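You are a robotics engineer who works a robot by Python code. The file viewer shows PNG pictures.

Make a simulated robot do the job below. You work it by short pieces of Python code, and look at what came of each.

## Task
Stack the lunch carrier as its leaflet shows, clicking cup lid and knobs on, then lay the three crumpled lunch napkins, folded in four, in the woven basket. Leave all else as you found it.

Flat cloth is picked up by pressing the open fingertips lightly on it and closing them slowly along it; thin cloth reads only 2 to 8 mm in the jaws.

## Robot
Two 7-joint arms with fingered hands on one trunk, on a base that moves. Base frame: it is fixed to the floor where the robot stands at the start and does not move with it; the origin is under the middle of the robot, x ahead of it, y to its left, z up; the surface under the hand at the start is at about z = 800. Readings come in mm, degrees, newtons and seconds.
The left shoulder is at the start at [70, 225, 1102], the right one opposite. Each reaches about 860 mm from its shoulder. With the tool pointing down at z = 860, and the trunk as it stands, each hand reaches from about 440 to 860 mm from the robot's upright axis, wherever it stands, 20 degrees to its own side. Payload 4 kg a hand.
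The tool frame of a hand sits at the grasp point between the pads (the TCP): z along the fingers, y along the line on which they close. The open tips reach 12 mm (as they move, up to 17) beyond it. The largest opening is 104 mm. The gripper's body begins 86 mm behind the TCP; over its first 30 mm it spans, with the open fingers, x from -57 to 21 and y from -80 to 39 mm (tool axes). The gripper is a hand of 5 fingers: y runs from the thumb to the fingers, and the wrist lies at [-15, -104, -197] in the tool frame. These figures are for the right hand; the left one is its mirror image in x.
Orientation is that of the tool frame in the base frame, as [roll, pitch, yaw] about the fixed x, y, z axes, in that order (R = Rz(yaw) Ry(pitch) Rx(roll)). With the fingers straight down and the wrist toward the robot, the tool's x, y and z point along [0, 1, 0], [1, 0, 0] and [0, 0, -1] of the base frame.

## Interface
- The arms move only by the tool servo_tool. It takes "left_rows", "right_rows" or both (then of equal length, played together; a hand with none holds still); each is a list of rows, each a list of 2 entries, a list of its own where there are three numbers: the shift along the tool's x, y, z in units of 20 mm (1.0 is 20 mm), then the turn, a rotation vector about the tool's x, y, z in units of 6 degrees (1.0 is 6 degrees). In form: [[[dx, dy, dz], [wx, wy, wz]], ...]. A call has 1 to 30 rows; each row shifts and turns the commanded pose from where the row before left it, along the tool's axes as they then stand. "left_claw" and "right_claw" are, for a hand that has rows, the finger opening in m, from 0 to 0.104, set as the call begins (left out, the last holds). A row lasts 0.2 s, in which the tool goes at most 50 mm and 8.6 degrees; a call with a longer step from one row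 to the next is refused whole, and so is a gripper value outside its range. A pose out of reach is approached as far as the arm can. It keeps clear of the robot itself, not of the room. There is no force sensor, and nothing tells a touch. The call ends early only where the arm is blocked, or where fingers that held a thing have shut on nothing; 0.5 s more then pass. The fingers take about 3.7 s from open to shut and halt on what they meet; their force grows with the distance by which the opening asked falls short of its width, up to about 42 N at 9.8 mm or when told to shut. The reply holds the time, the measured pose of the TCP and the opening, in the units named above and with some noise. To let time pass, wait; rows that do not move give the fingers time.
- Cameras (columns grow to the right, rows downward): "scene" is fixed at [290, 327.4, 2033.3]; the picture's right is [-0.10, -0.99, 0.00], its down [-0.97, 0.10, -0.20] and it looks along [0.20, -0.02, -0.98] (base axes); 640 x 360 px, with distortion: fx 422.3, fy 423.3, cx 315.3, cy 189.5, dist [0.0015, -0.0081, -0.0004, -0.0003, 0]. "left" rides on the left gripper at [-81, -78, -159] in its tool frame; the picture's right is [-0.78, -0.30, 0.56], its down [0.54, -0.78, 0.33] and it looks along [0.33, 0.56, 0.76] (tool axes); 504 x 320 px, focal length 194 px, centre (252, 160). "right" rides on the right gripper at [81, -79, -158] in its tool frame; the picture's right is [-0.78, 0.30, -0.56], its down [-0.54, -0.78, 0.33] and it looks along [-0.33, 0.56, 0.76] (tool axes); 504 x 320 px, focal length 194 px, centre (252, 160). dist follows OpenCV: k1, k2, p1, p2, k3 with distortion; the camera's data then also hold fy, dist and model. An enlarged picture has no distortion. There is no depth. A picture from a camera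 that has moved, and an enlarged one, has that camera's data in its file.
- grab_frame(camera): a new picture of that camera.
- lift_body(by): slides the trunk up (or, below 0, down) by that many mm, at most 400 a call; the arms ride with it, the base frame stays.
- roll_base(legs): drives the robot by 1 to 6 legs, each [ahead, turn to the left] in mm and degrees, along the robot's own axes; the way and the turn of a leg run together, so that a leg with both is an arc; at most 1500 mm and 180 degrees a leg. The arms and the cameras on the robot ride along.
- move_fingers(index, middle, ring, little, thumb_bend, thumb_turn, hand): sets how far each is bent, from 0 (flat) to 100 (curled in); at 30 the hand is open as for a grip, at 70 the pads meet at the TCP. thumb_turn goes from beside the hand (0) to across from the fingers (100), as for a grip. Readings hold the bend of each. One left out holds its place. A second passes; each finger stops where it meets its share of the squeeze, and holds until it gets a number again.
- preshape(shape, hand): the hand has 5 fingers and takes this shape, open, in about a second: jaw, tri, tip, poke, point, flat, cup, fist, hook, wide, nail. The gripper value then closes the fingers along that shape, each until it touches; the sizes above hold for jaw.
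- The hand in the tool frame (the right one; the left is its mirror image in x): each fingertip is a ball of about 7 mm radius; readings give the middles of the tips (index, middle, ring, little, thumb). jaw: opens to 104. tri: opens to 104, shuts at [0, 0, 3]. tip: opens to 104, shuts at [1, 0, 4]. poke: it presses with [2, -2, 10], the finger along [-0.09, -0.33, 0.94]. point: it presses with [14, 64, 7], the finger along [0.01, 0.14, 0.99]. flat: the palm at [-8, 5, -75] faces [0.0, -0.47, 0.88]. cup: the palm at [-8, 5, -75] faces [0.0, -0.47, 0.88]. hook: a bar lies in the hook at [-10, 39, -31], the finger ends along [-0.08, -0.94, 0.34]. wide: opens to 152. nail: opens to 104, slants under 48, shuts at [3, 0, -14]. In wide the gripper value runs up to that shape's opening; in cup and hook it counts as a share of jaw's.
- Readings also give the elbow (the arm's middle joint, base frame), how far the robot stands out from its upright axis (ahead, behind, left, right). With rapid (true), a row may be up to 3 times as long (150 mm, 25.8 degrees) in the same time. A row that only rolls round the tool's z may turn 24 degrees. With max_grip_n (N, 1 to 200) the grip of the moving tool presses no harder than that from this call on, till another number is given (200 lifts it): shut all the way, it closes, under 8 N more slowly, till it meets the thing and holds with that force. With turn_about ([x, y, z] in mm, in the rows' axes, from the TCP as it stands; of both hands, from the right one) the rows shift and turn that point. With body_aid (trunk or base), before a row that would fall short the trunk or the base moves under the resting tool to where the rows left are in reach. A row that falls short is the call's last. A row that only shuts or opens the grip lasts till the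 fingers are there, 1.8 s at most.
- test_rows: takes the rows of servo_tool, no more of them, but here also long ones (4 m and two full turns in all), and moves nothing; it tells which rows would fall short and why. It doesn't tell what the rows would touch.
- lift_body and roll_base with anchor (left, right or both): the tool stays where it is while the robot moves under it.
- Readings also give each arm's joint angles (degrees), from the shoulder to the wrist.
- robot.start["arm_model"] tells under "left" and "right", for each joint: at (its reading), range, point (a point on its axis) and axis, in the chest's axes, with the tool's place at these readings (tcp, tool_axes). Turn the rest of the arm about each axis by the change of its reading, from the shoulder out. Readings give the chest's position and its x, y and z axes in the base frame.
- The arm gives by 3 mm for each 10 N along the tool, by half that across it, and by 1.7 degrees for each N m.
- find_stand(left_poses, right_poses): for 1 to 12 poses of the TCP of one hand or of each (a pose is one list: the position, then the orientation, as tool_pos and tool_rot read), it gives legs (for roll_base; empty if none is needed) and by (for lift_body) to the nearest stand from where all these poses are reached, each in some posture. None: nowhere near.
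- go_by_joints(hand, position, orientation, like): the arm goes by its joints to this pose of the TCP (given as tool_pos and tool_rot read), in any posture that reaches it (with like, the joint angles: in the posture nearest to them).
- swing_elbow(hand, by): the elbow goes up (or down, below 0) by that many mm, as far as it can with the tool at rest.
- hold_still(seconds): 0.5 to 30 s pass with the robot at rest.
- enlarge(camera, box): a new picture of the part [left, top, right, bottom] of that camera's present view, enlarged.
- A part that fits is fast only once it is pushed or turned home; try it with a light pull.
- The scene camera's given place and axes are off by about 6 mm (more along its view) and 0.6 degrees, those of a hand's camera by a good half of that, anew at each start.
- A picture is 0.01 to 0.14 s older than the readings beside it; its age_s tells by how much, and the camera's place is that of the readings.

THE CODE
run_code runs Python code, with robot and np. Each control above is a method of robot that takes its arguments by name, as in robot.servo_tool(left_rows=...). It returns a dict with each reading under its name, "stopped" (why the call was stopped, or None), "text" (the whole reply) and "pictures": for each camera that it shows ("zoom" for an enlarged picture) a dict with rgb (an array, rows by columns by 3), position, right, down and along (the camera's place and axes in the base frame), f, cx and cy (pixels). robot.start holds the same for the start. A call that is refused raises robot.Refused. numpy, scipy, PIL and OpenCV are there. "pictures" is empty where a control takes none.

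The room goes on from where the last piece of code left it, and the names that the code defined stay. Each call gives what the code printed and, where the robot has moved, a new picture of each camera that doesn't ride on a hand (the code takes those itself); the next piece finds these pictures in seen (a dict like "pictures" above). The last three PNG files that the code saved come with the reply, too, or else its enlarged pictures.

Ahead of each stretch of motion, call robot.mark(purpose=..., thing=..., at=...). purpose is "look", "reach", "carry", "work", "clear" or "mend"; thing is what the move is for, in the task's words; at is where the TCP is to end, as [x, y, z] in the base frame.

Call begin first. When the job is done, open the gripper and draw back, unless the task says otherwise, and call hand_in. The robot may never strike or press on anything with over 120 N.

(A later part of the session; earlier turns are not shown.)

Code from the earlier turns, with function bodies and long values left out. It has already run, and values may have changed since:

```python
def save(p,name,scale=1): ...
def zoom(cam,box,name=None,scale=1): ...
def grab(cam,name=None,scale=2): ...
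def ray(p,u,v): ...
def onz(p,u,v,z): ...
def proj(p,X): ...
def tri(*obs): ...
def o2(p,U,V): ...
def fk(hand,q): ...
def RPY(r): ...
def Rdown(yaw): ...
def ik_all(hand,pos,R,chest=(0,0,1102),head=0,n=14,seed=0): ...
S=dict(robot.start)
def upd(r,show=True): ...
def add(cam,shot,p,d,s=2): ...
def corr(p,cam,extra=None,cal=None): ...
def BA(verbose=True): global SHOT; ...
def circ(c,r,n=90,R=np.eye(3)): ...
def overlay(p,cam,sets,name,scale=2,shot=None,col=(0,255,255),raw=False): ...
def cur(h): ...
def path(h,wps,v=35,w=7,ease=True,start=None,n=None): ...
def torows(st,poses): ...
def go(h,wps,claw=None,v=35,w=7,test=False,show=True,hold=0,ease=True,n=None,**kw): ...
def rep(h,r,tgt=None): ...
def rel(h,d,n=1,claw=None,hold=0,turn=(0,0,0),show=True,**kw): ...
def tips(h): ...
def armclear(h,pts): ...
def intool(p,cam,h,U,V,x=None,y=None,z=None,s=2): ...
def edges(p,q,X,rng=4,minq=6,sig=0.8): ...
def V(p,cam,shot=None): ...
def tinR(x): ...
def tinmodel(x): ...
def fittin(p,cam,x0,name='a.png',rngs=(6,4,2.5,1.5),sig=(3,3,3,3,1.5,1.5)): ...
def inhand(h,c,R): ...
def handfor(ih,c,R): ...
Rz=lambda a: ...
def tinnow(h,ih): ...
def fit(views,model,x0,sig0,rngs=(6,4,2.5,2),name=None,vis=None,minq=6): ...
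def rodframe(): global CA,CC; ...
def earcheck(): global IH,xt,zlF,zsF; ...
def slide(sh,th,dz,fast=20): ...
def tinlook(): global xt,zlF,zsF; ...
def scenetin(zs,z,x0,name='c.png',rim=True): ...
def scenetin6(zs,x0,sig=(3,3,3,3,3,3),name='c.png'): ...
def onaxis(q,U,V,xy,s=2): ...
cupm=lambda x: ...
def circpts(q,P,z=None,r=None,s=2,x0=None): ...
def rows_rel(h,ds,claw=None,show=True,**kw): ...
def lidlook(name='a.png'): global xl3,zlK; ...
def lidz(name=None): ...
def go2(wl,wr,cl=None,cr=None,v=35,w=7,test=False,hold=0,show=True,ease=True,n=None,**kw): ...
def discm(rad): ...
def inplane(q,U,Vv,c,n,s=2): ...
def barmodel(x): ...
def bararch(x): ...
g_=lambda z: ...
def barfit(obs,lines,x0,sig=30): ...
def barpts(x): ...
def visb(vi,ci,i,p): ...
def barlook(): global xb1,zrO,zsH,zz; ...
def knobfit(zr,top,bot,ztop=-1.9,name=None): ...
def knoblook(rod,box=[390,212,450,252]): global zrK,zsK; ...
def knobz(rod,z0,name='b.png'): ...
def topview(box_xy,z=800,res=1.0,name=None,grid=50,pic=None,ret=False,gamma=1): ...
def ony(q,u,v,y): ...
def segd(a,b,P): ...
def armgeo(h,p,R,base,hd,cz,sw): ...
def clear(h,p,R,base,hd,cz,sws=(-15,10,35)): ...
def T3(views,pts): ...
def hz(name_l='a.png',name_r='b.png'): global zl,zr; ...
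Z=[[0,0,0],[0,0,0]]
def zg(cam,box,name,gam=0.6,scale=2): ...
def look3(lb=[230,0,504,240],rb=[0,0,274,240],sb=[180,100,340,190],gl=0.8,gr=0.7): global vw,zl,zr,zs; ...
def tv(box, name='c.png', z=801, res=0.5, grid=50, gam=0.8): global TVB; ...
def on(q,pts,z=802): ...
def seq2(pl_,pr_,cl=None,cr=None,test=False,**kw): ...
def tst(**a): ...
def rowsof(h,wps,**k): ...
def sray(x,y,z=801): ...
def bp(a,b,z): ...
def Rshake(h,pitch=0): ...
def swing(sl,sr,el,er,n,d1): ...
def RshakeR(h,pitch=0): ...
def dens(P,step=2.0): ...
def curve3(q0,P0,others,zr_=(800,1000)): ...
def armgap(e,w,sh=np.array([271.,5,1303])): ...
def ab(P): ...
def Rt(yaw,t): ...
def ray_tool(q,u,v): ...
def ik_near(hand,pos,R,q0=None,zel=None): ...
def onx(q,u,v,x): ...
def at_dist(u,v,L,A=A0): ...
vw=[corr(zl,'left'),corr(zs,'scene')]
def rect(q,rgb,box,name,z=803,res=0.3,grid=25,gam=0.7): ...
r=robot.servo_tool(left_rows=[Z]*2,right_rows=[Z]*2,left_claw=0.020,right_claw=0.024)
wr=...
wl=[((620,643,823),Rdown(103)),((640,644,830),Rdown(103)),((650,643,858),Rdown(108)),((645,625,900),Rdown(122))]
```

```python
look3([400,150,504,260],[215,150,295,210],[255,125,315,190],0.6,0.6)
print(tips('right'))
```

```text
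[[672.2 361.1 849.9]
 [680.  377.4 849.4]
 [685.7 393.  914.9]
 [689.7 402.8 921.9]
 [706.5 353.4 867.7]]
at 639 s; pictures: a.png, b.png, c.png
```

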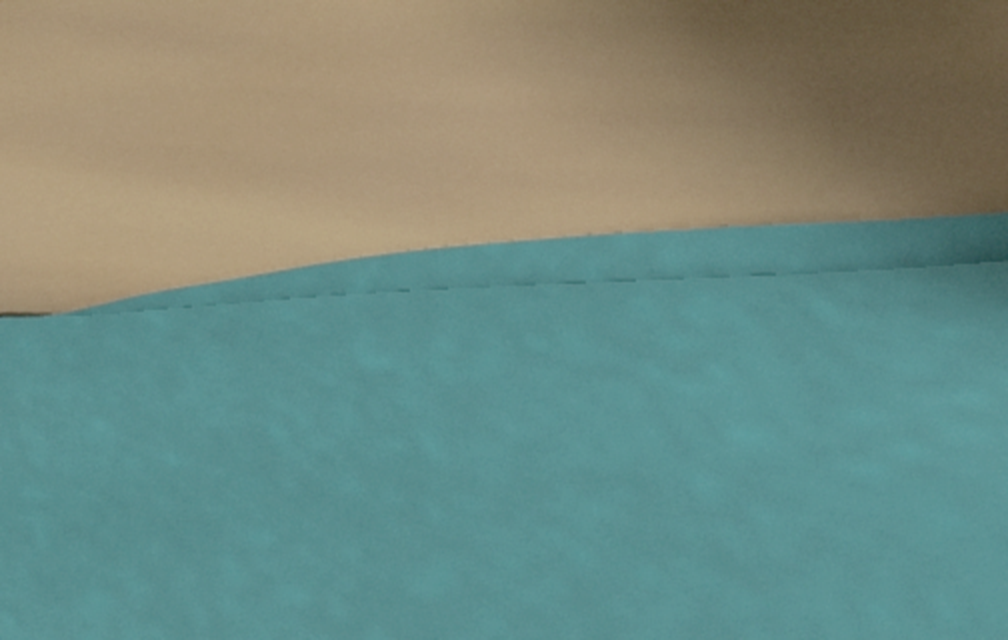

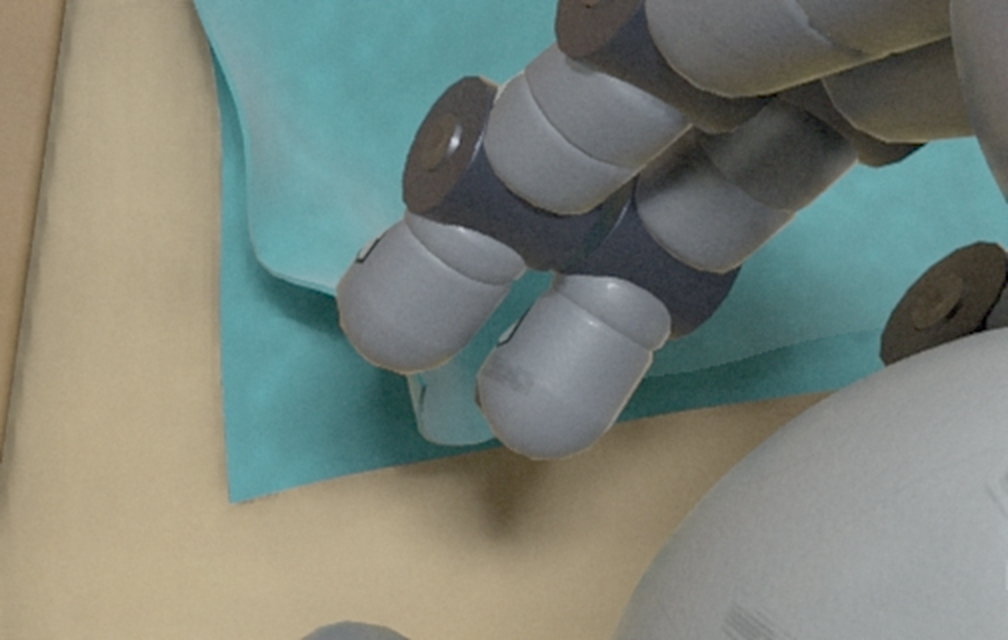

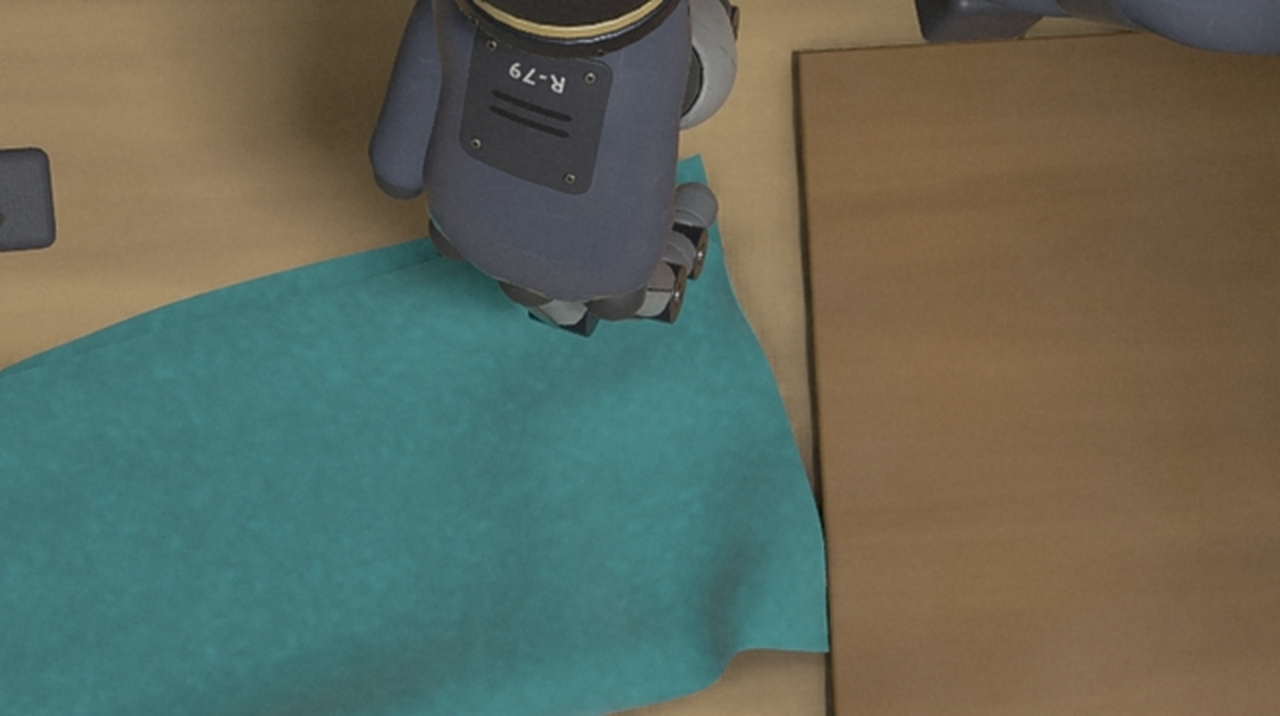

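```python
wr=[((694,335,885),Rt(232,-20)),((700,270,905),Rt(205,-8))]
wl=[((630,575,912),Rdown(160))]
go2(wl,wr,test=True,v=25)
robot.mark(purpose='reach',thing='teal napkin, middle of the strip',at=[630,575,912])
go2(wl,wr,v=25,cl=62)
tv([470,770,300,720],'c.png',gam=0.7);grab('left','a.png');grab('right','b.png')
```

```text
every row is in reach
left fingertips at the last pose, as now bent (base frame): [[644.0, 588.0, 908.0], [627.0, 595.0, 908.0], [604.0, 578.0, 967.0], [593.0, 580.0, 974.0], [623.0, 559.0, 909.0]]
right fingertips at the last pose, as now bent (base frame): [[684.0, 283.0, 898.0], [701.0, 290.0, 898.0], [723.0, 281.0, 961.0], [733.0, 285.0, 967.0], [709.0, 252.0, 904.0]]
left t 641.1 stopped None pos [629.4, 575.5, 911.3] rot [179.8, 0.3, 159.8] open 60.8 err [-0.6  0.5 -0.7] 
  q [76.5, 24.2, -104.5, 80.4, 44.9, -82.8, 117.0] elb [339.0, 643.0, 1226.0] chest [123.0, 188.6, 1302.6]
  >> ["left joints allow a turn about the tool's z of: [80.0, -70.0]", "right joints allow a turn about the tool's z of: [240.0, -70.0]"]
right t 641.1 stopped None pos [700.8, 269.6, 904.9] rot [-172.2, -0.4, -155.4] open 25.0 err [ 0.8 -0.4 -0.1] 
  q [66.7, 32.0, -84.0, 68.9, 100.8, -62.4, -64.8] elb [578.0, -43.0, 1190.0] chest [123.0, 188.6, 1302.6]
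  >> ["left joints allow a turn about the tool's z of: [80.0, -70.0]", "right joints allow a turn about the tool's z of: [240.0, -70.0]"]
tv: x=770-0.5*row, y=720-0.5*col
at 641 s; pictures: scene, c.png, a.png, b.png
```

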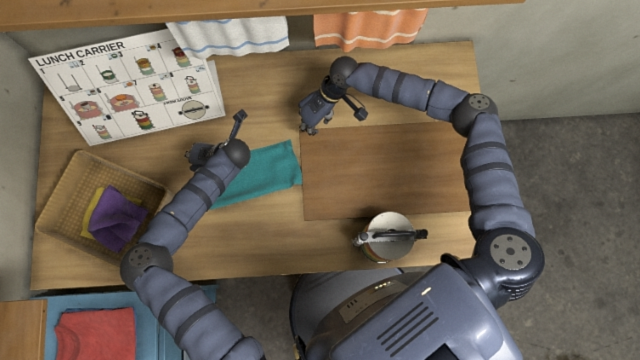

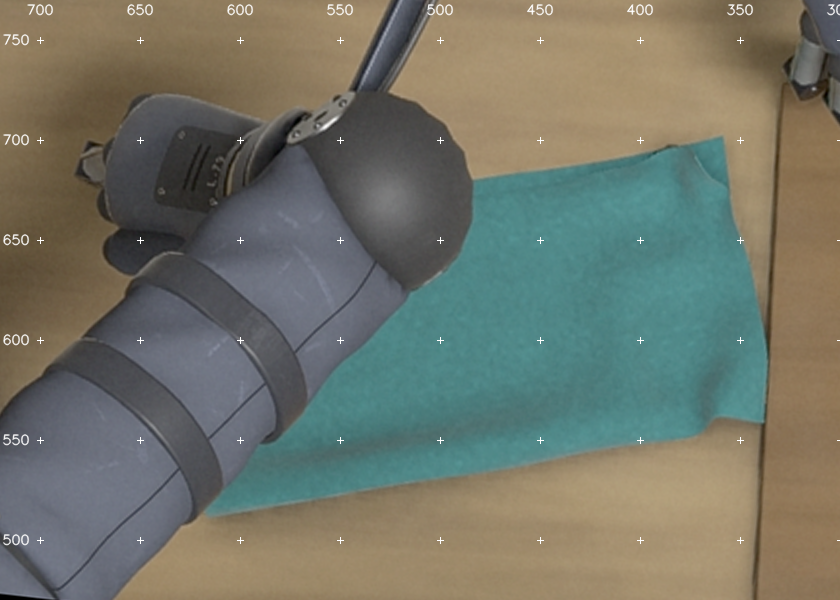

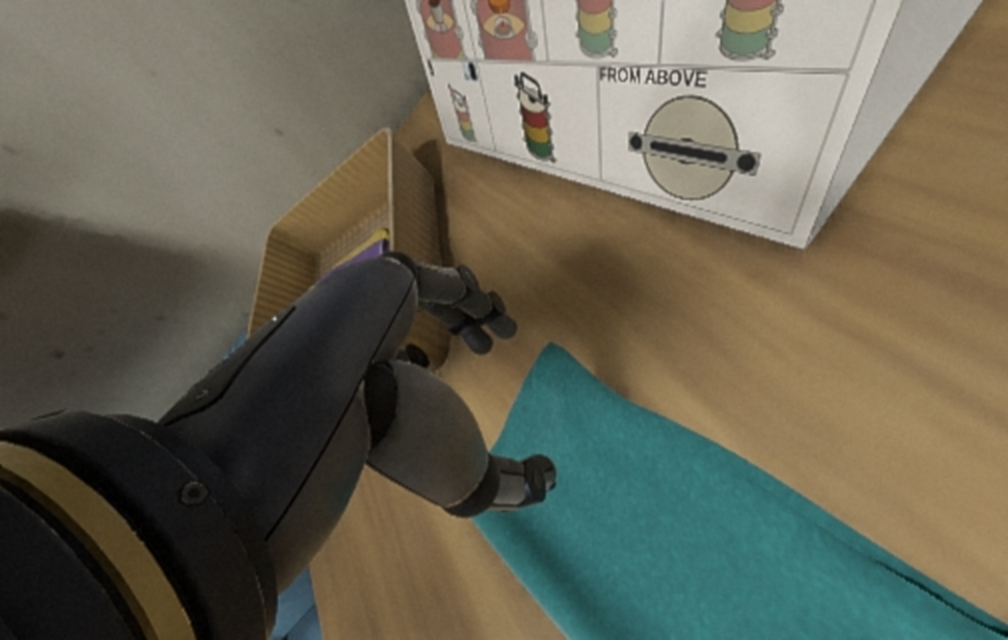

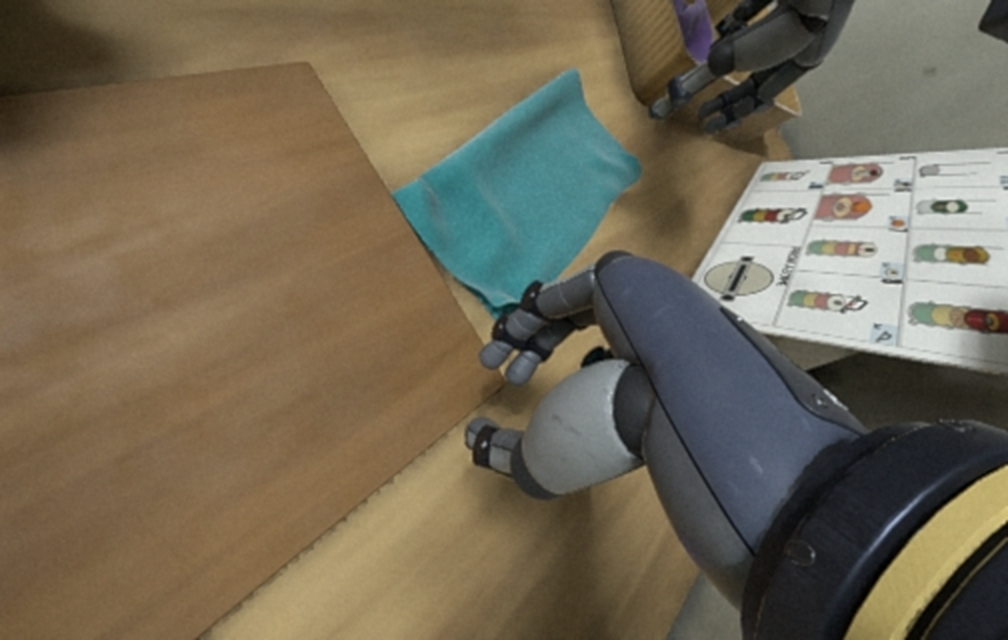

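```python
look3([240,160,400,262],[190,25,330,170],[268,133,308,163],0.6,0.6)
```

```text
at 641 s; pictures: a.png, b.png, c.png
```

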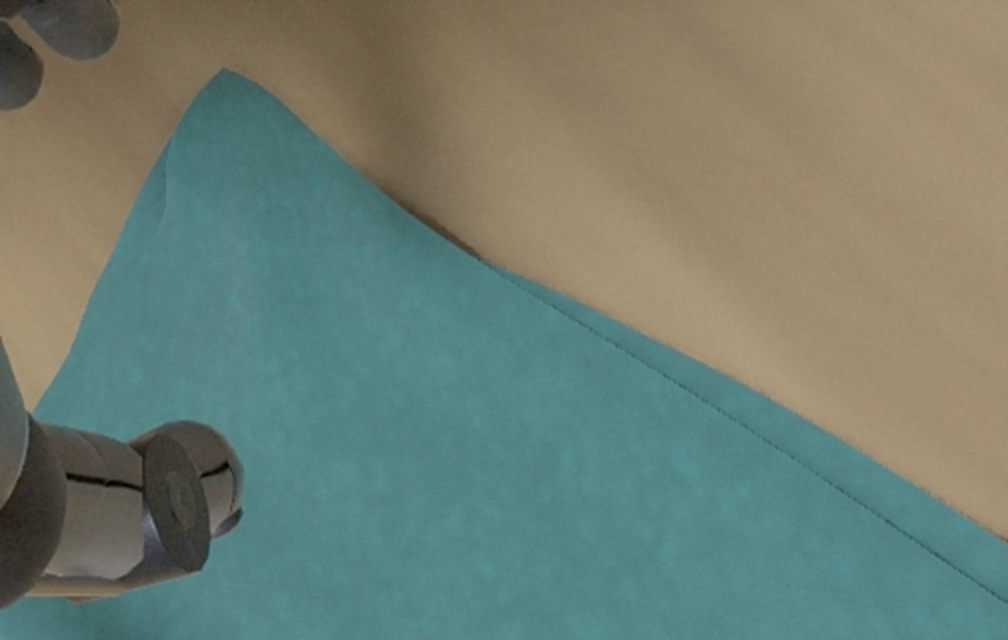

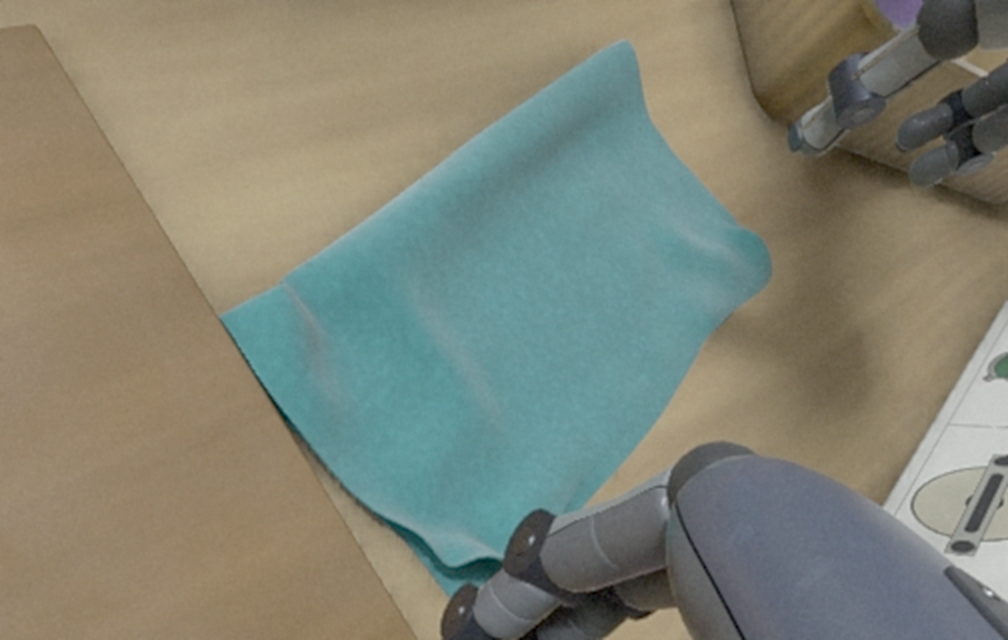

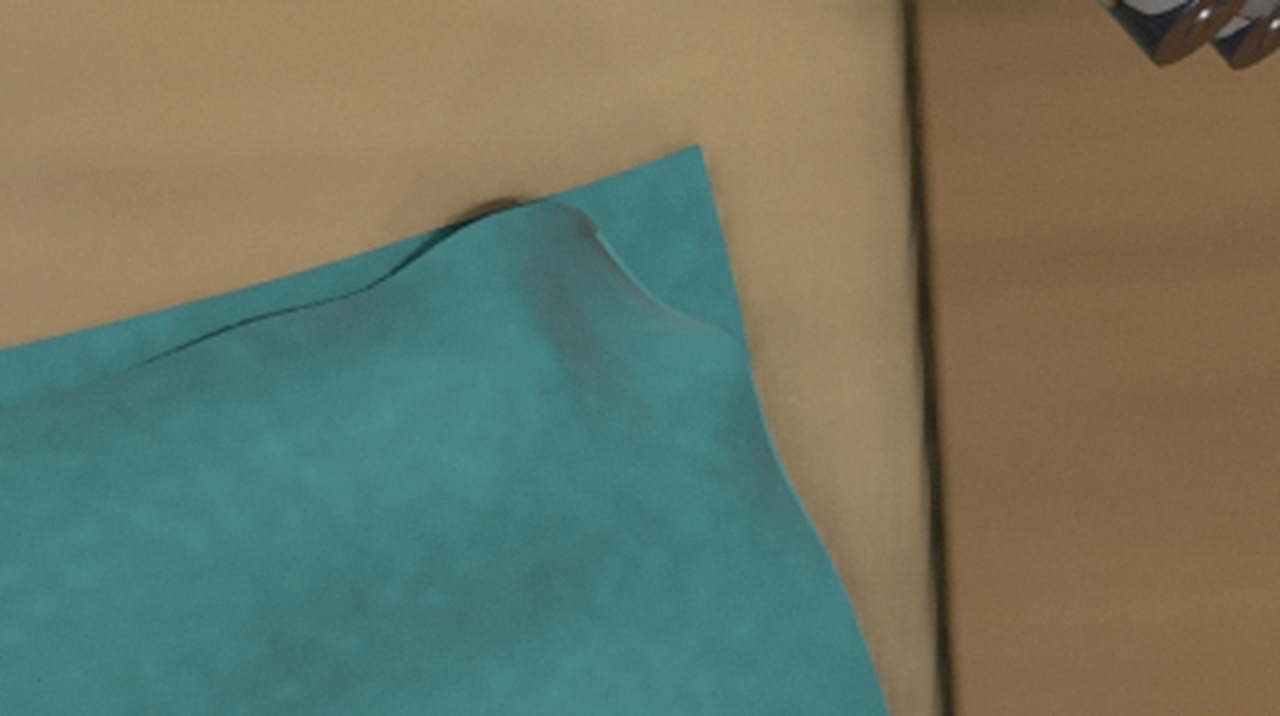

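```python
print('R cam',on(vw[1],[(628,42),(772,262),(222,318)],806))
print('L cam',on(vw[0],[(225,68),(490,263),(1008,540),(1008,600)],803))
print('scene',on(vw[2],[(699,145),(596,232)],803))
print(T3(vw,[(225,68),(772,262),None]))
print('ridge test', [np.round(bp(a,0,0)[:2]) for a in (-138,0,46)])
```

```text
R cam [array([509.6, 637.3]), array([646.6, 647.6]), array([558.8, 340.5])]
L cam [array([651.4, 644. ]), array([660.2, 561.2]), array([683.9, 469.6]), array([676.4, 464.2])]
scene [array([701.1, 358.2]), array([691. , 372.4])]
(array([649.4, 640.2, 809.7]), [2.75, 2.75])
ridge test [array([464., 777.]), array([533., 897.]), array([556., 937.])]
at 641 s; pictures: none, as the robot has not moved
```

```python
wl=[((610,497,868),Rdown(186)),((607,488,835),Rdown(189.5)),((607,488,810),Rdown(189.5))]
wr=[((750,110,930),Rdown(150))]
go2(wl,wr,test=True,v=24)
robot.mark(purpose='reach',thing='teal napkin, middle of the strip',at=[607,488,810])
go2(wl,wr,v=24,cl=62)
print(tips('left'))
tv([470,770,300,720],'c.png',gam=0.7);grab('left','a.png');grab('right','b.png')
```

```text
every row is in reach
left fingertips at the last pose, as now bent (base frame): [[610.0, 527.0, 806.0], [592.0, 524.0, 806.0], [584.0, 477.0, 865.0], [573.0, 474.0, 872.0], [614.0, 450.0, 807.0]]
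right fingertips at the last pose, as now bent (base frame): [[752.0, 131.0, 926.0], [767.0, 123.0, 926.0], [768.0, 92.0, 986.0], [776.0, 85.0, 992.0], [740.0, 93.0, 927.0]]
left t 644.2 stopped None pos [606.5, 488.0, 812.5] rot [179.7, -0.1, -170.5] open 60.8 err [-0.5  0.   2.5] 
  q [62.3, 3.5, -100.8, 54.9, 47.8, -93.2, 140.7] elb [375.0, 531.0, 1146.0] chest [122.1, 187.7, 1303.5]
  >> ["left joints allow a turn about the tool's z of: [200.0, -30.0]", "right joints allow a turn about the tool's z of: [180.0, -150.0]"]
right t 644.2 stopped None pos [750.0, 110.7, 929.6] rot [179.5, 0.1, 150.5] open 25.0 err [ 0.   0.7 -0.4] 
  q [60.8, 63.2, -82.1, 91.7, 85.3, -35.5, -14.8] elb [513.0, -206.0, 1225.0] chest [122.1, 187.7, 1303.5]
  >> ["left joints allow a turn about the tool's z of: [200.0, -30.0]", "right joints allow a turn about the tool's z of: [180.0, -150.0]"]
[[609.5 526.9 809.2]
 [591.1 523.8 809. ]
 [582.8 476.8 867.4]
 [572.9 474.2 874.8]
 [612.3 449.4 809.6]]
tv: x=770-0.5*row, y=720-0.5*col
at 644 s; pictures: scene, c.png, a.png, b.png
```

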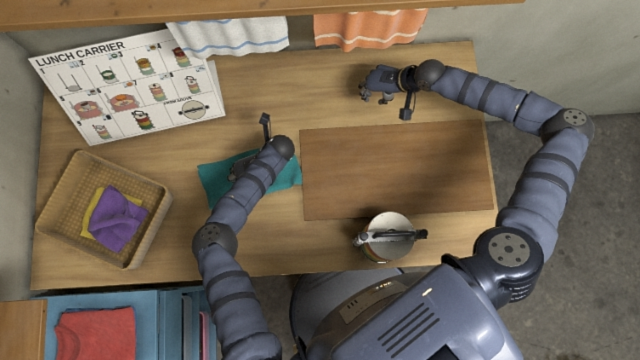

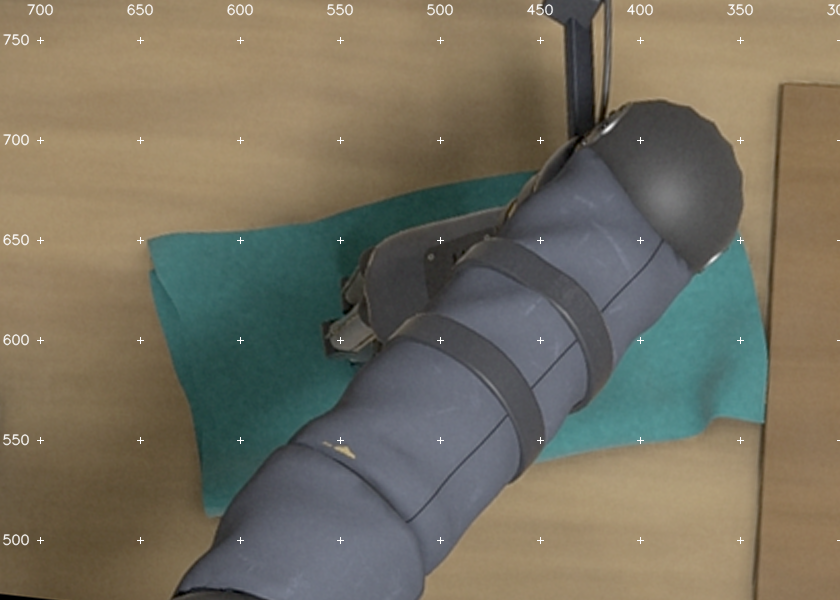

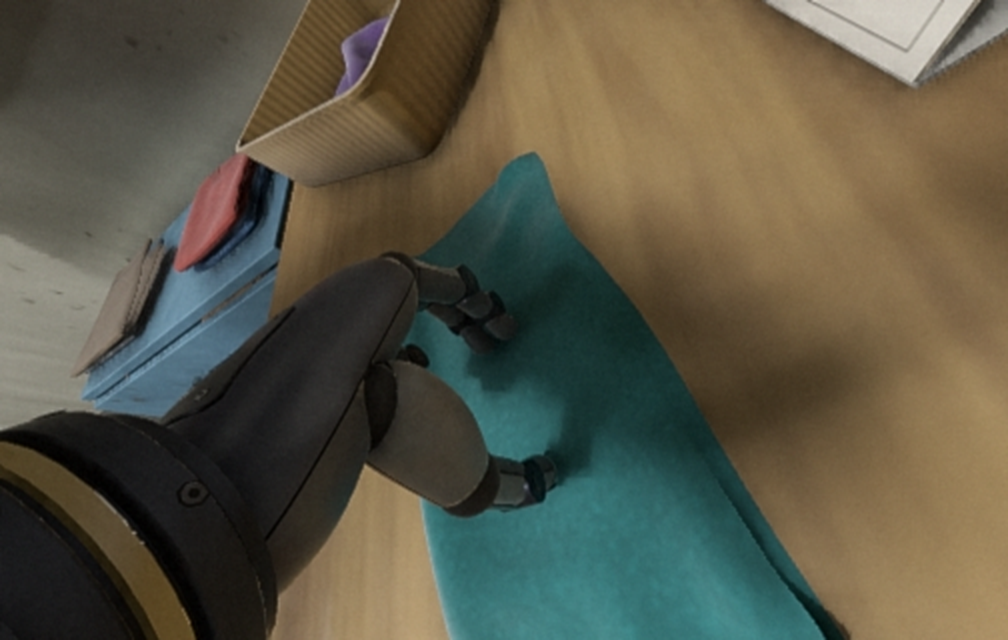

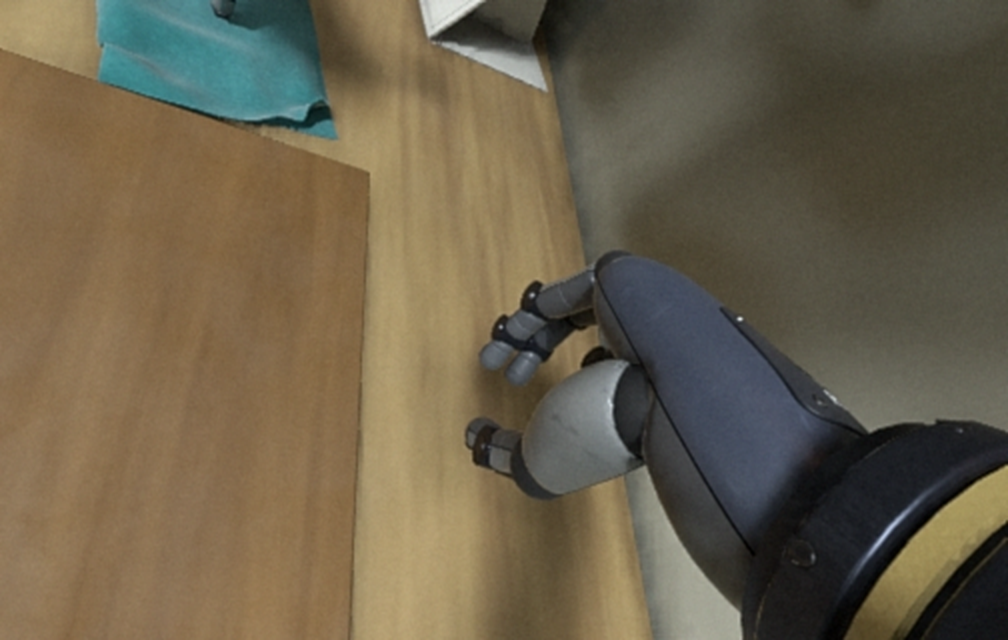

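```python
robot.mark(purpose='work',thing='teal napkin, second fold',at=[607,488,880])
r=robot.servo_tool(left_rows=[Z]*7,left_claw=0.0,max_grip_n=17);upd(r)
zg('left',[200,90,420,320],'a.png',0.6)
print(S['left_fingertips'])
```

```text
stopped None t 648.6
left [607.4, 488.0, 812.5] [-180.0, -0.1, -170.6] open 0.0 q [62.3, 3.6, -100.7, 55.0, 47.9, -93.0, 140.6] elb [375.0, 532.0, 1147.0]
right [750.2, 110.8, 929.5] [179.5, 0.1, 150.4] open 25.0 q [60.8, 63.2, -82.1, 91.7, 85.3, -35.5, -14.7] elb [513.0, -206.0, 1225.0]
[[-8.6, 1.4, 3.6], [10.1, 1.2, 3.9], [25.6, -5.1, -64.6], [37.4, -5.9, -69.9], [1.6, -12.8, 2.3]]
at 649 s; pictures: scene, a.png
```

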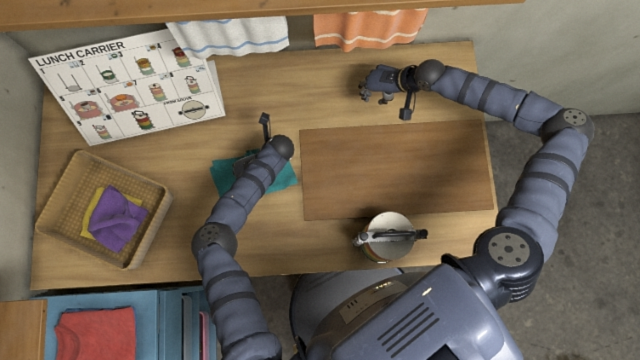

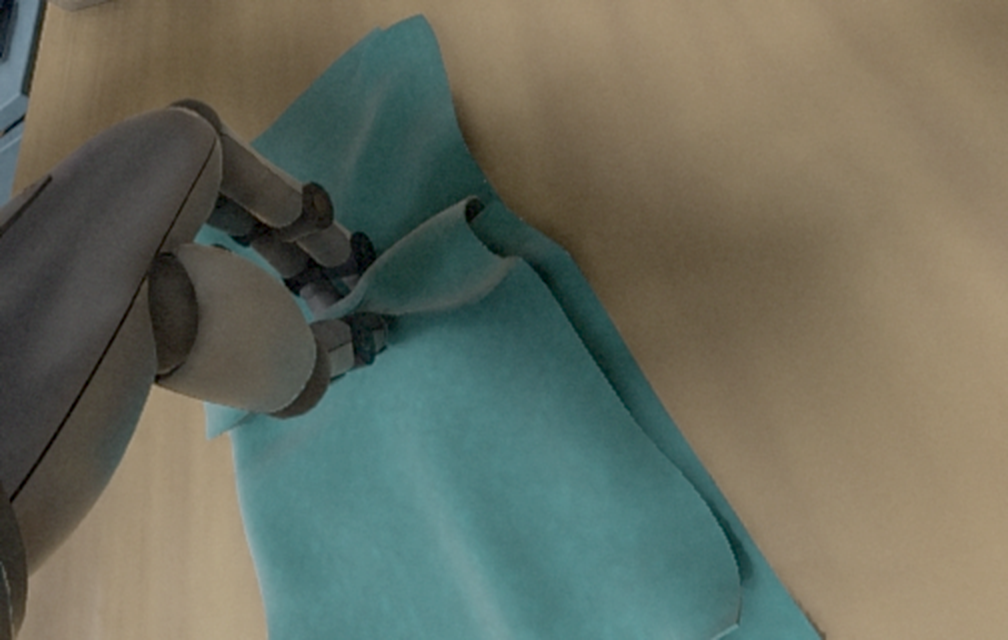

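```python
tv([470,770,300,720],'c.png',gam=0.7);zg('left',[255,120,375,200],'a.png',0.55);zg('right',[40,0,190,95],'b.png',0.6)
```

```text
tv: x=770-0.5*row, y=720-0.5*col
at 649 s; pictures: c.png, a.png, b.png
```

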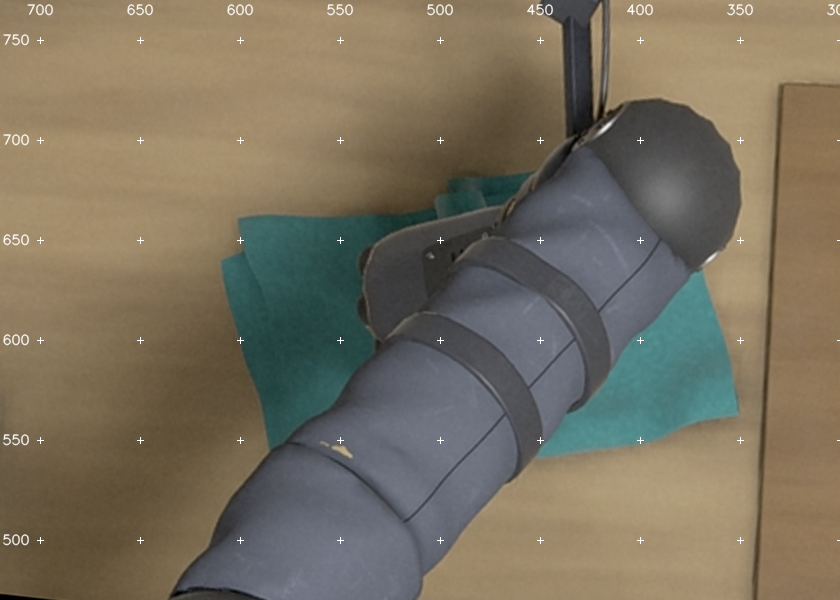

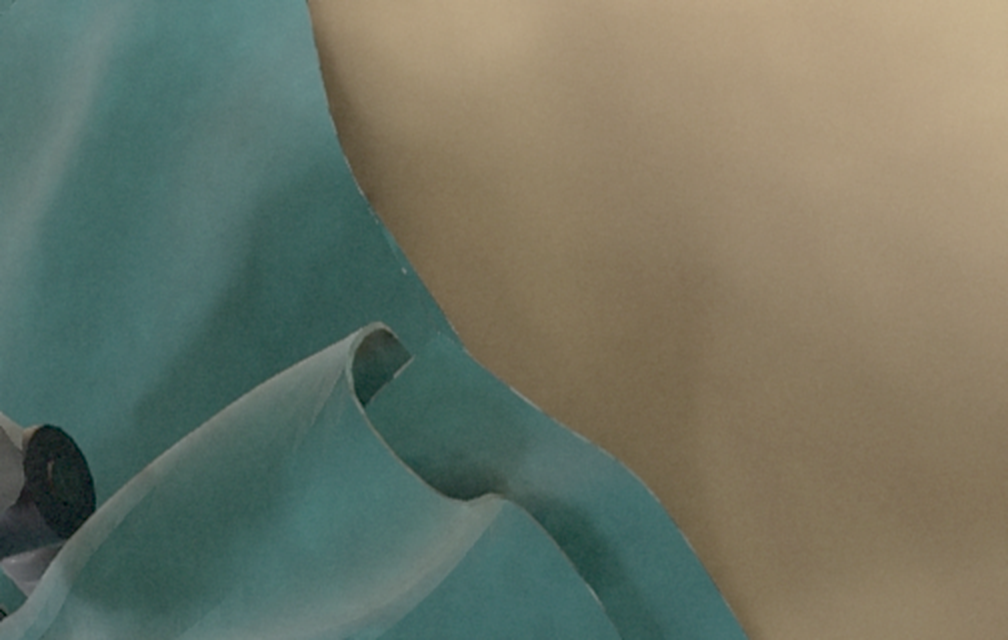

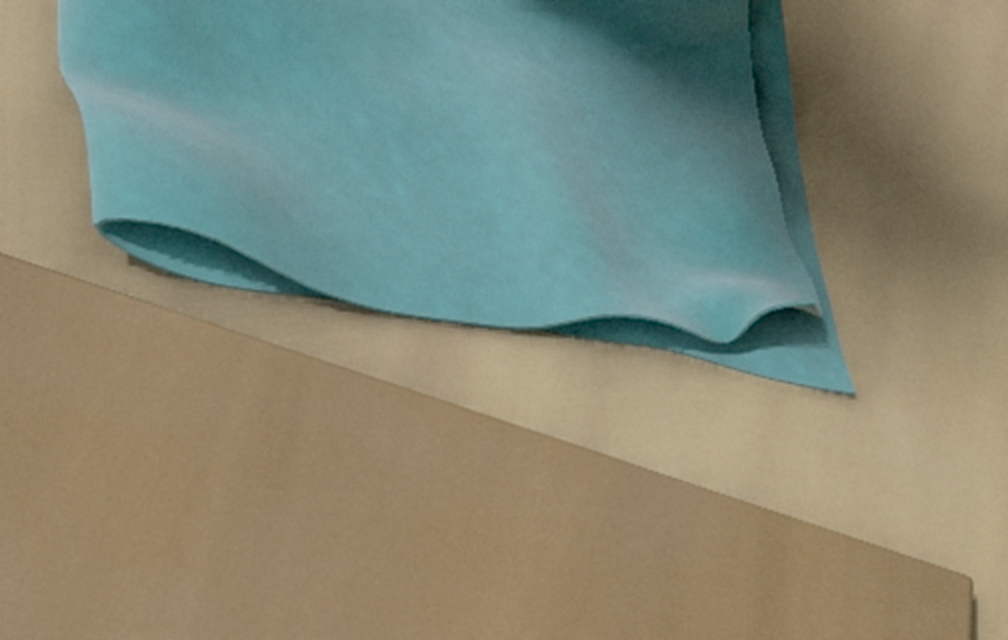

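```python
robot.mark(purpose='work',thing='teal napkin, second fold',at=[606,500,900])
go('left',[((607,490,850),Rdown(189.5)),((606,496,895),Rdown(188))],v=16)
tv([470,770,300,720],'c.png',gam=0.7);zg('left',[200,90,504,320],'a.png',0.55);zg('right',[20,0,220,127],'b.png',0.6)
```

```text
left t 650.5 stopped None pos [606.0, 495.6, 892.4] rot [-180.0, 0.0, -171.7] open 0.0 err [ 0.  -0.4 -2.6] 
  q [69.7, 10.3, -98.2, 70.4, 51.4, -101.8, 141.6] elb [375.0, 574.0, 1187.0] chest [123.0, 188.1, 1303.6]
  >> ["left joints allow a turn about the tool's z of: [120.0, -70.0]"]
tv: x=770-0.5*row, y=720-0.5*col
at 651 s; pictures: scene, c.png, a.png, b.png
```

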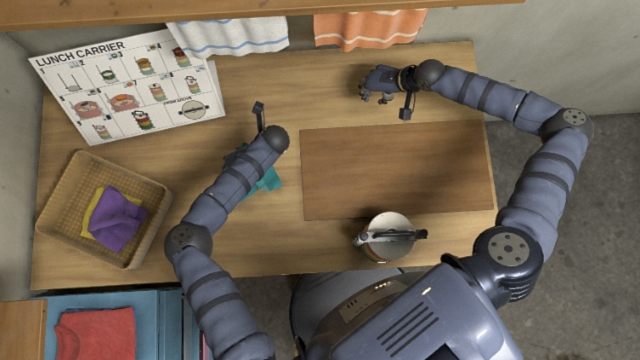

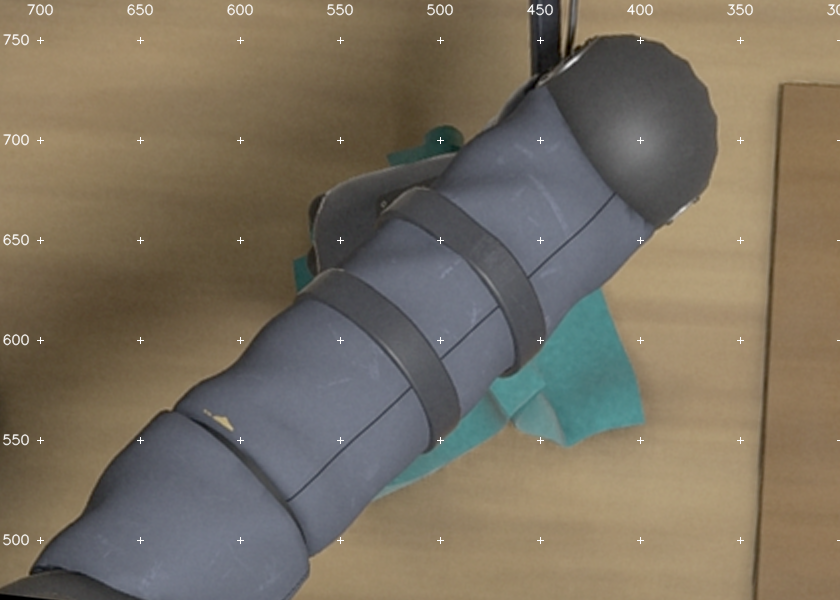

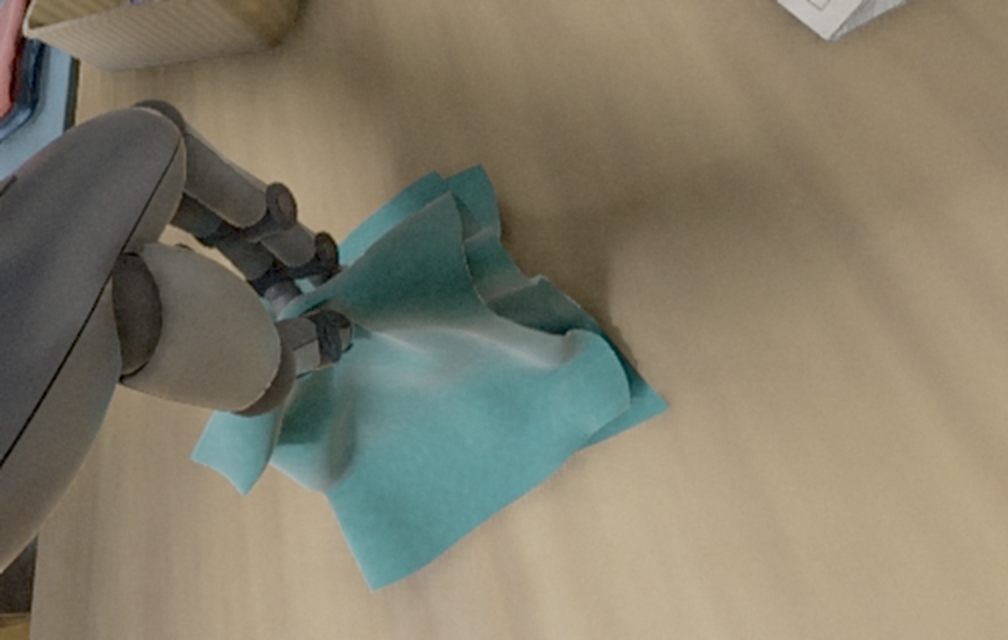

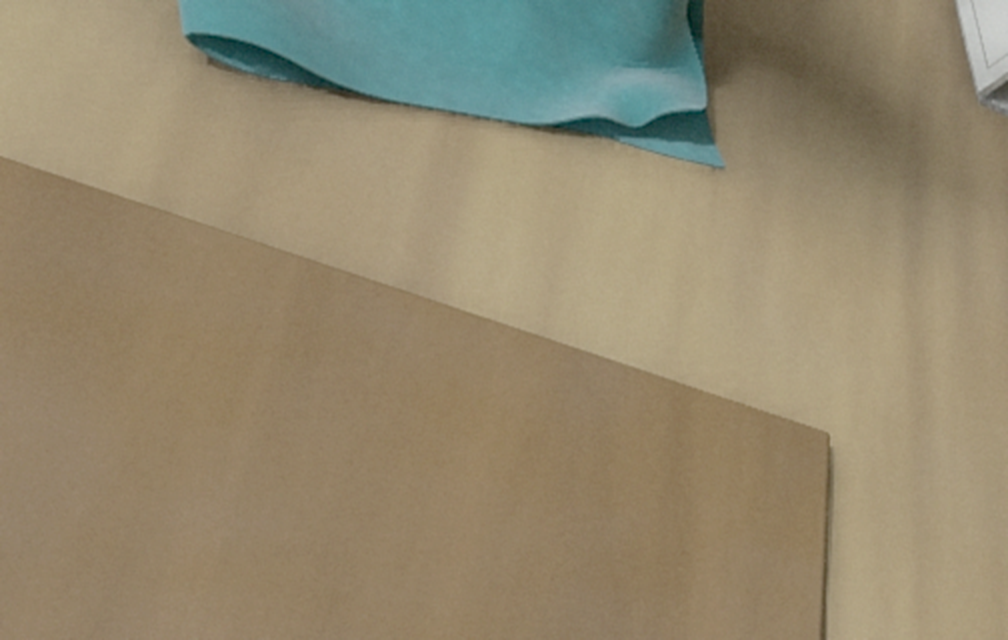

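```python
look3([270,130,420,260],[60,0,180,76],[215,130,295,200],0.5,0.6)
for uv in [(540,277),(450,193)]: pass
for z in (805,830,860,890):
    print(z,[np.round(onz(vw[0],u/2,v/2,z)) for u,v in [(500,300)]])
```

```text
805 [array([677., 495., 805.])]
830 [array([680., 488., 830.])]
860 [array([682., 480., 860.])]
890 [array([685., 473., 890.])]
at 651 s; pictures: a.png, b.png, c.png
```

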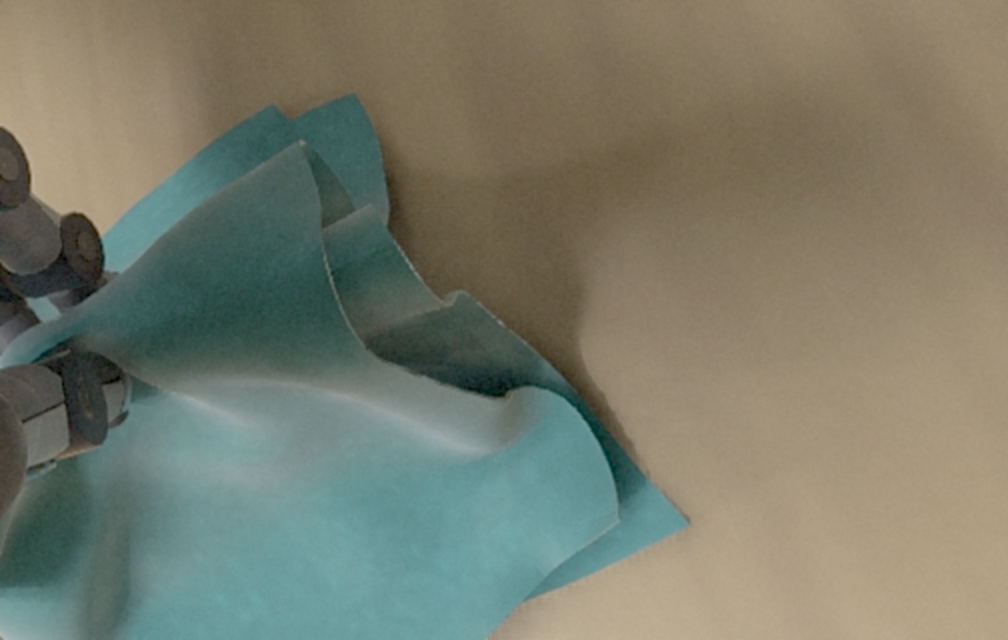

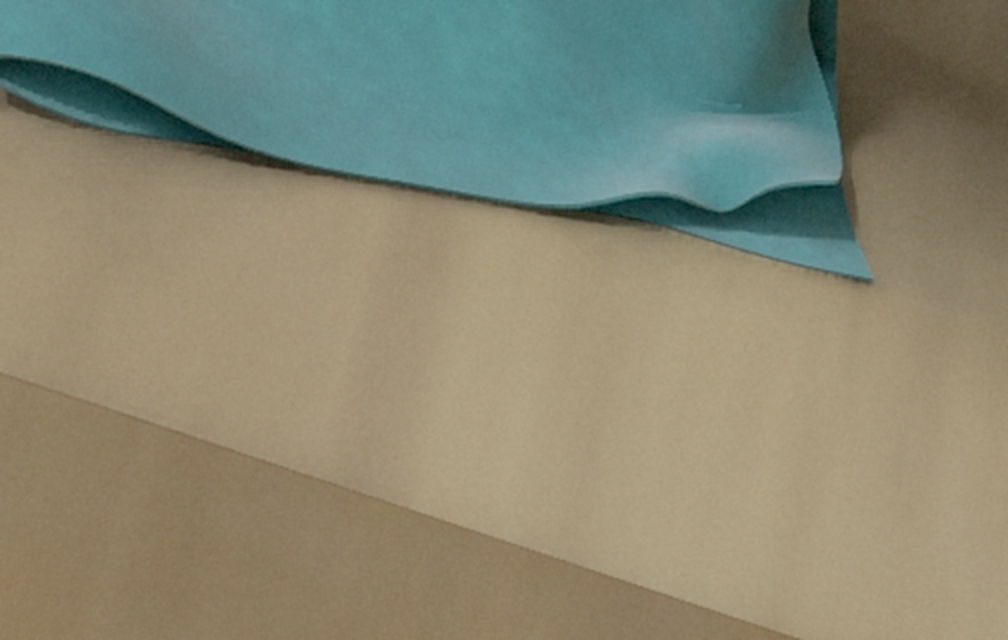

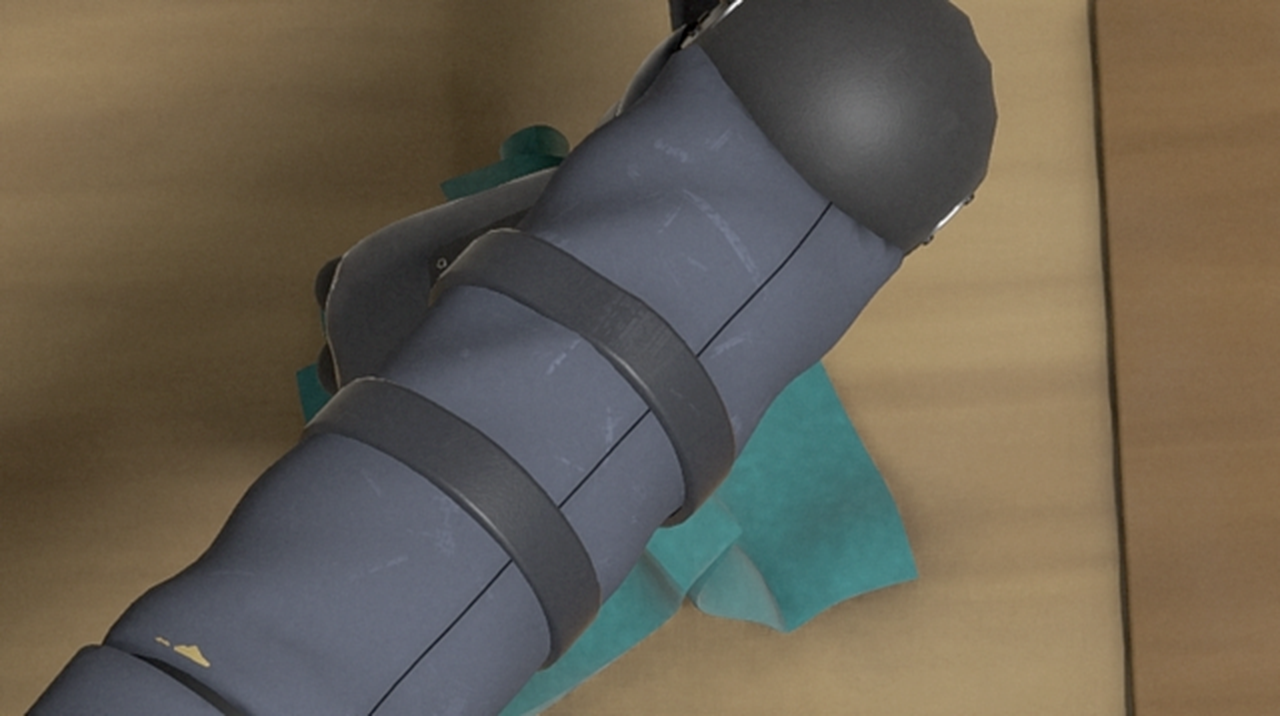

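```python
robot.mark(purpose='carry',thing='teal napkin',at=[600,585,978])
go('left',[((606,510,930),Rdown(186)),((604,545,962),Rdown(180)),((598,590,978),Rdown(172))],v=18,hold=1)
look3([170,100,430,320],[60,0,180,76],[170,130,280,210],0.5,0.6)
```

```text
left t 653.2 stopped None pos [598.5, 590.4, 978.6] rot [-180.0, -0.2, 171.8] open 0.0 err [0.5 0.4 0.6] 
  q [81.0, 29.0, -99.4, 88.6, 51.1, -96.6, 123.2] elb [325.0, 665.0, 1253.0] chest [123.0, 188.2, 1302.9]
  >> ["left joints allow a turn about the tool's z of: [90.0, -80.0]"]
at 654 s; pictures: scene, a.png, b.png, c.png
```

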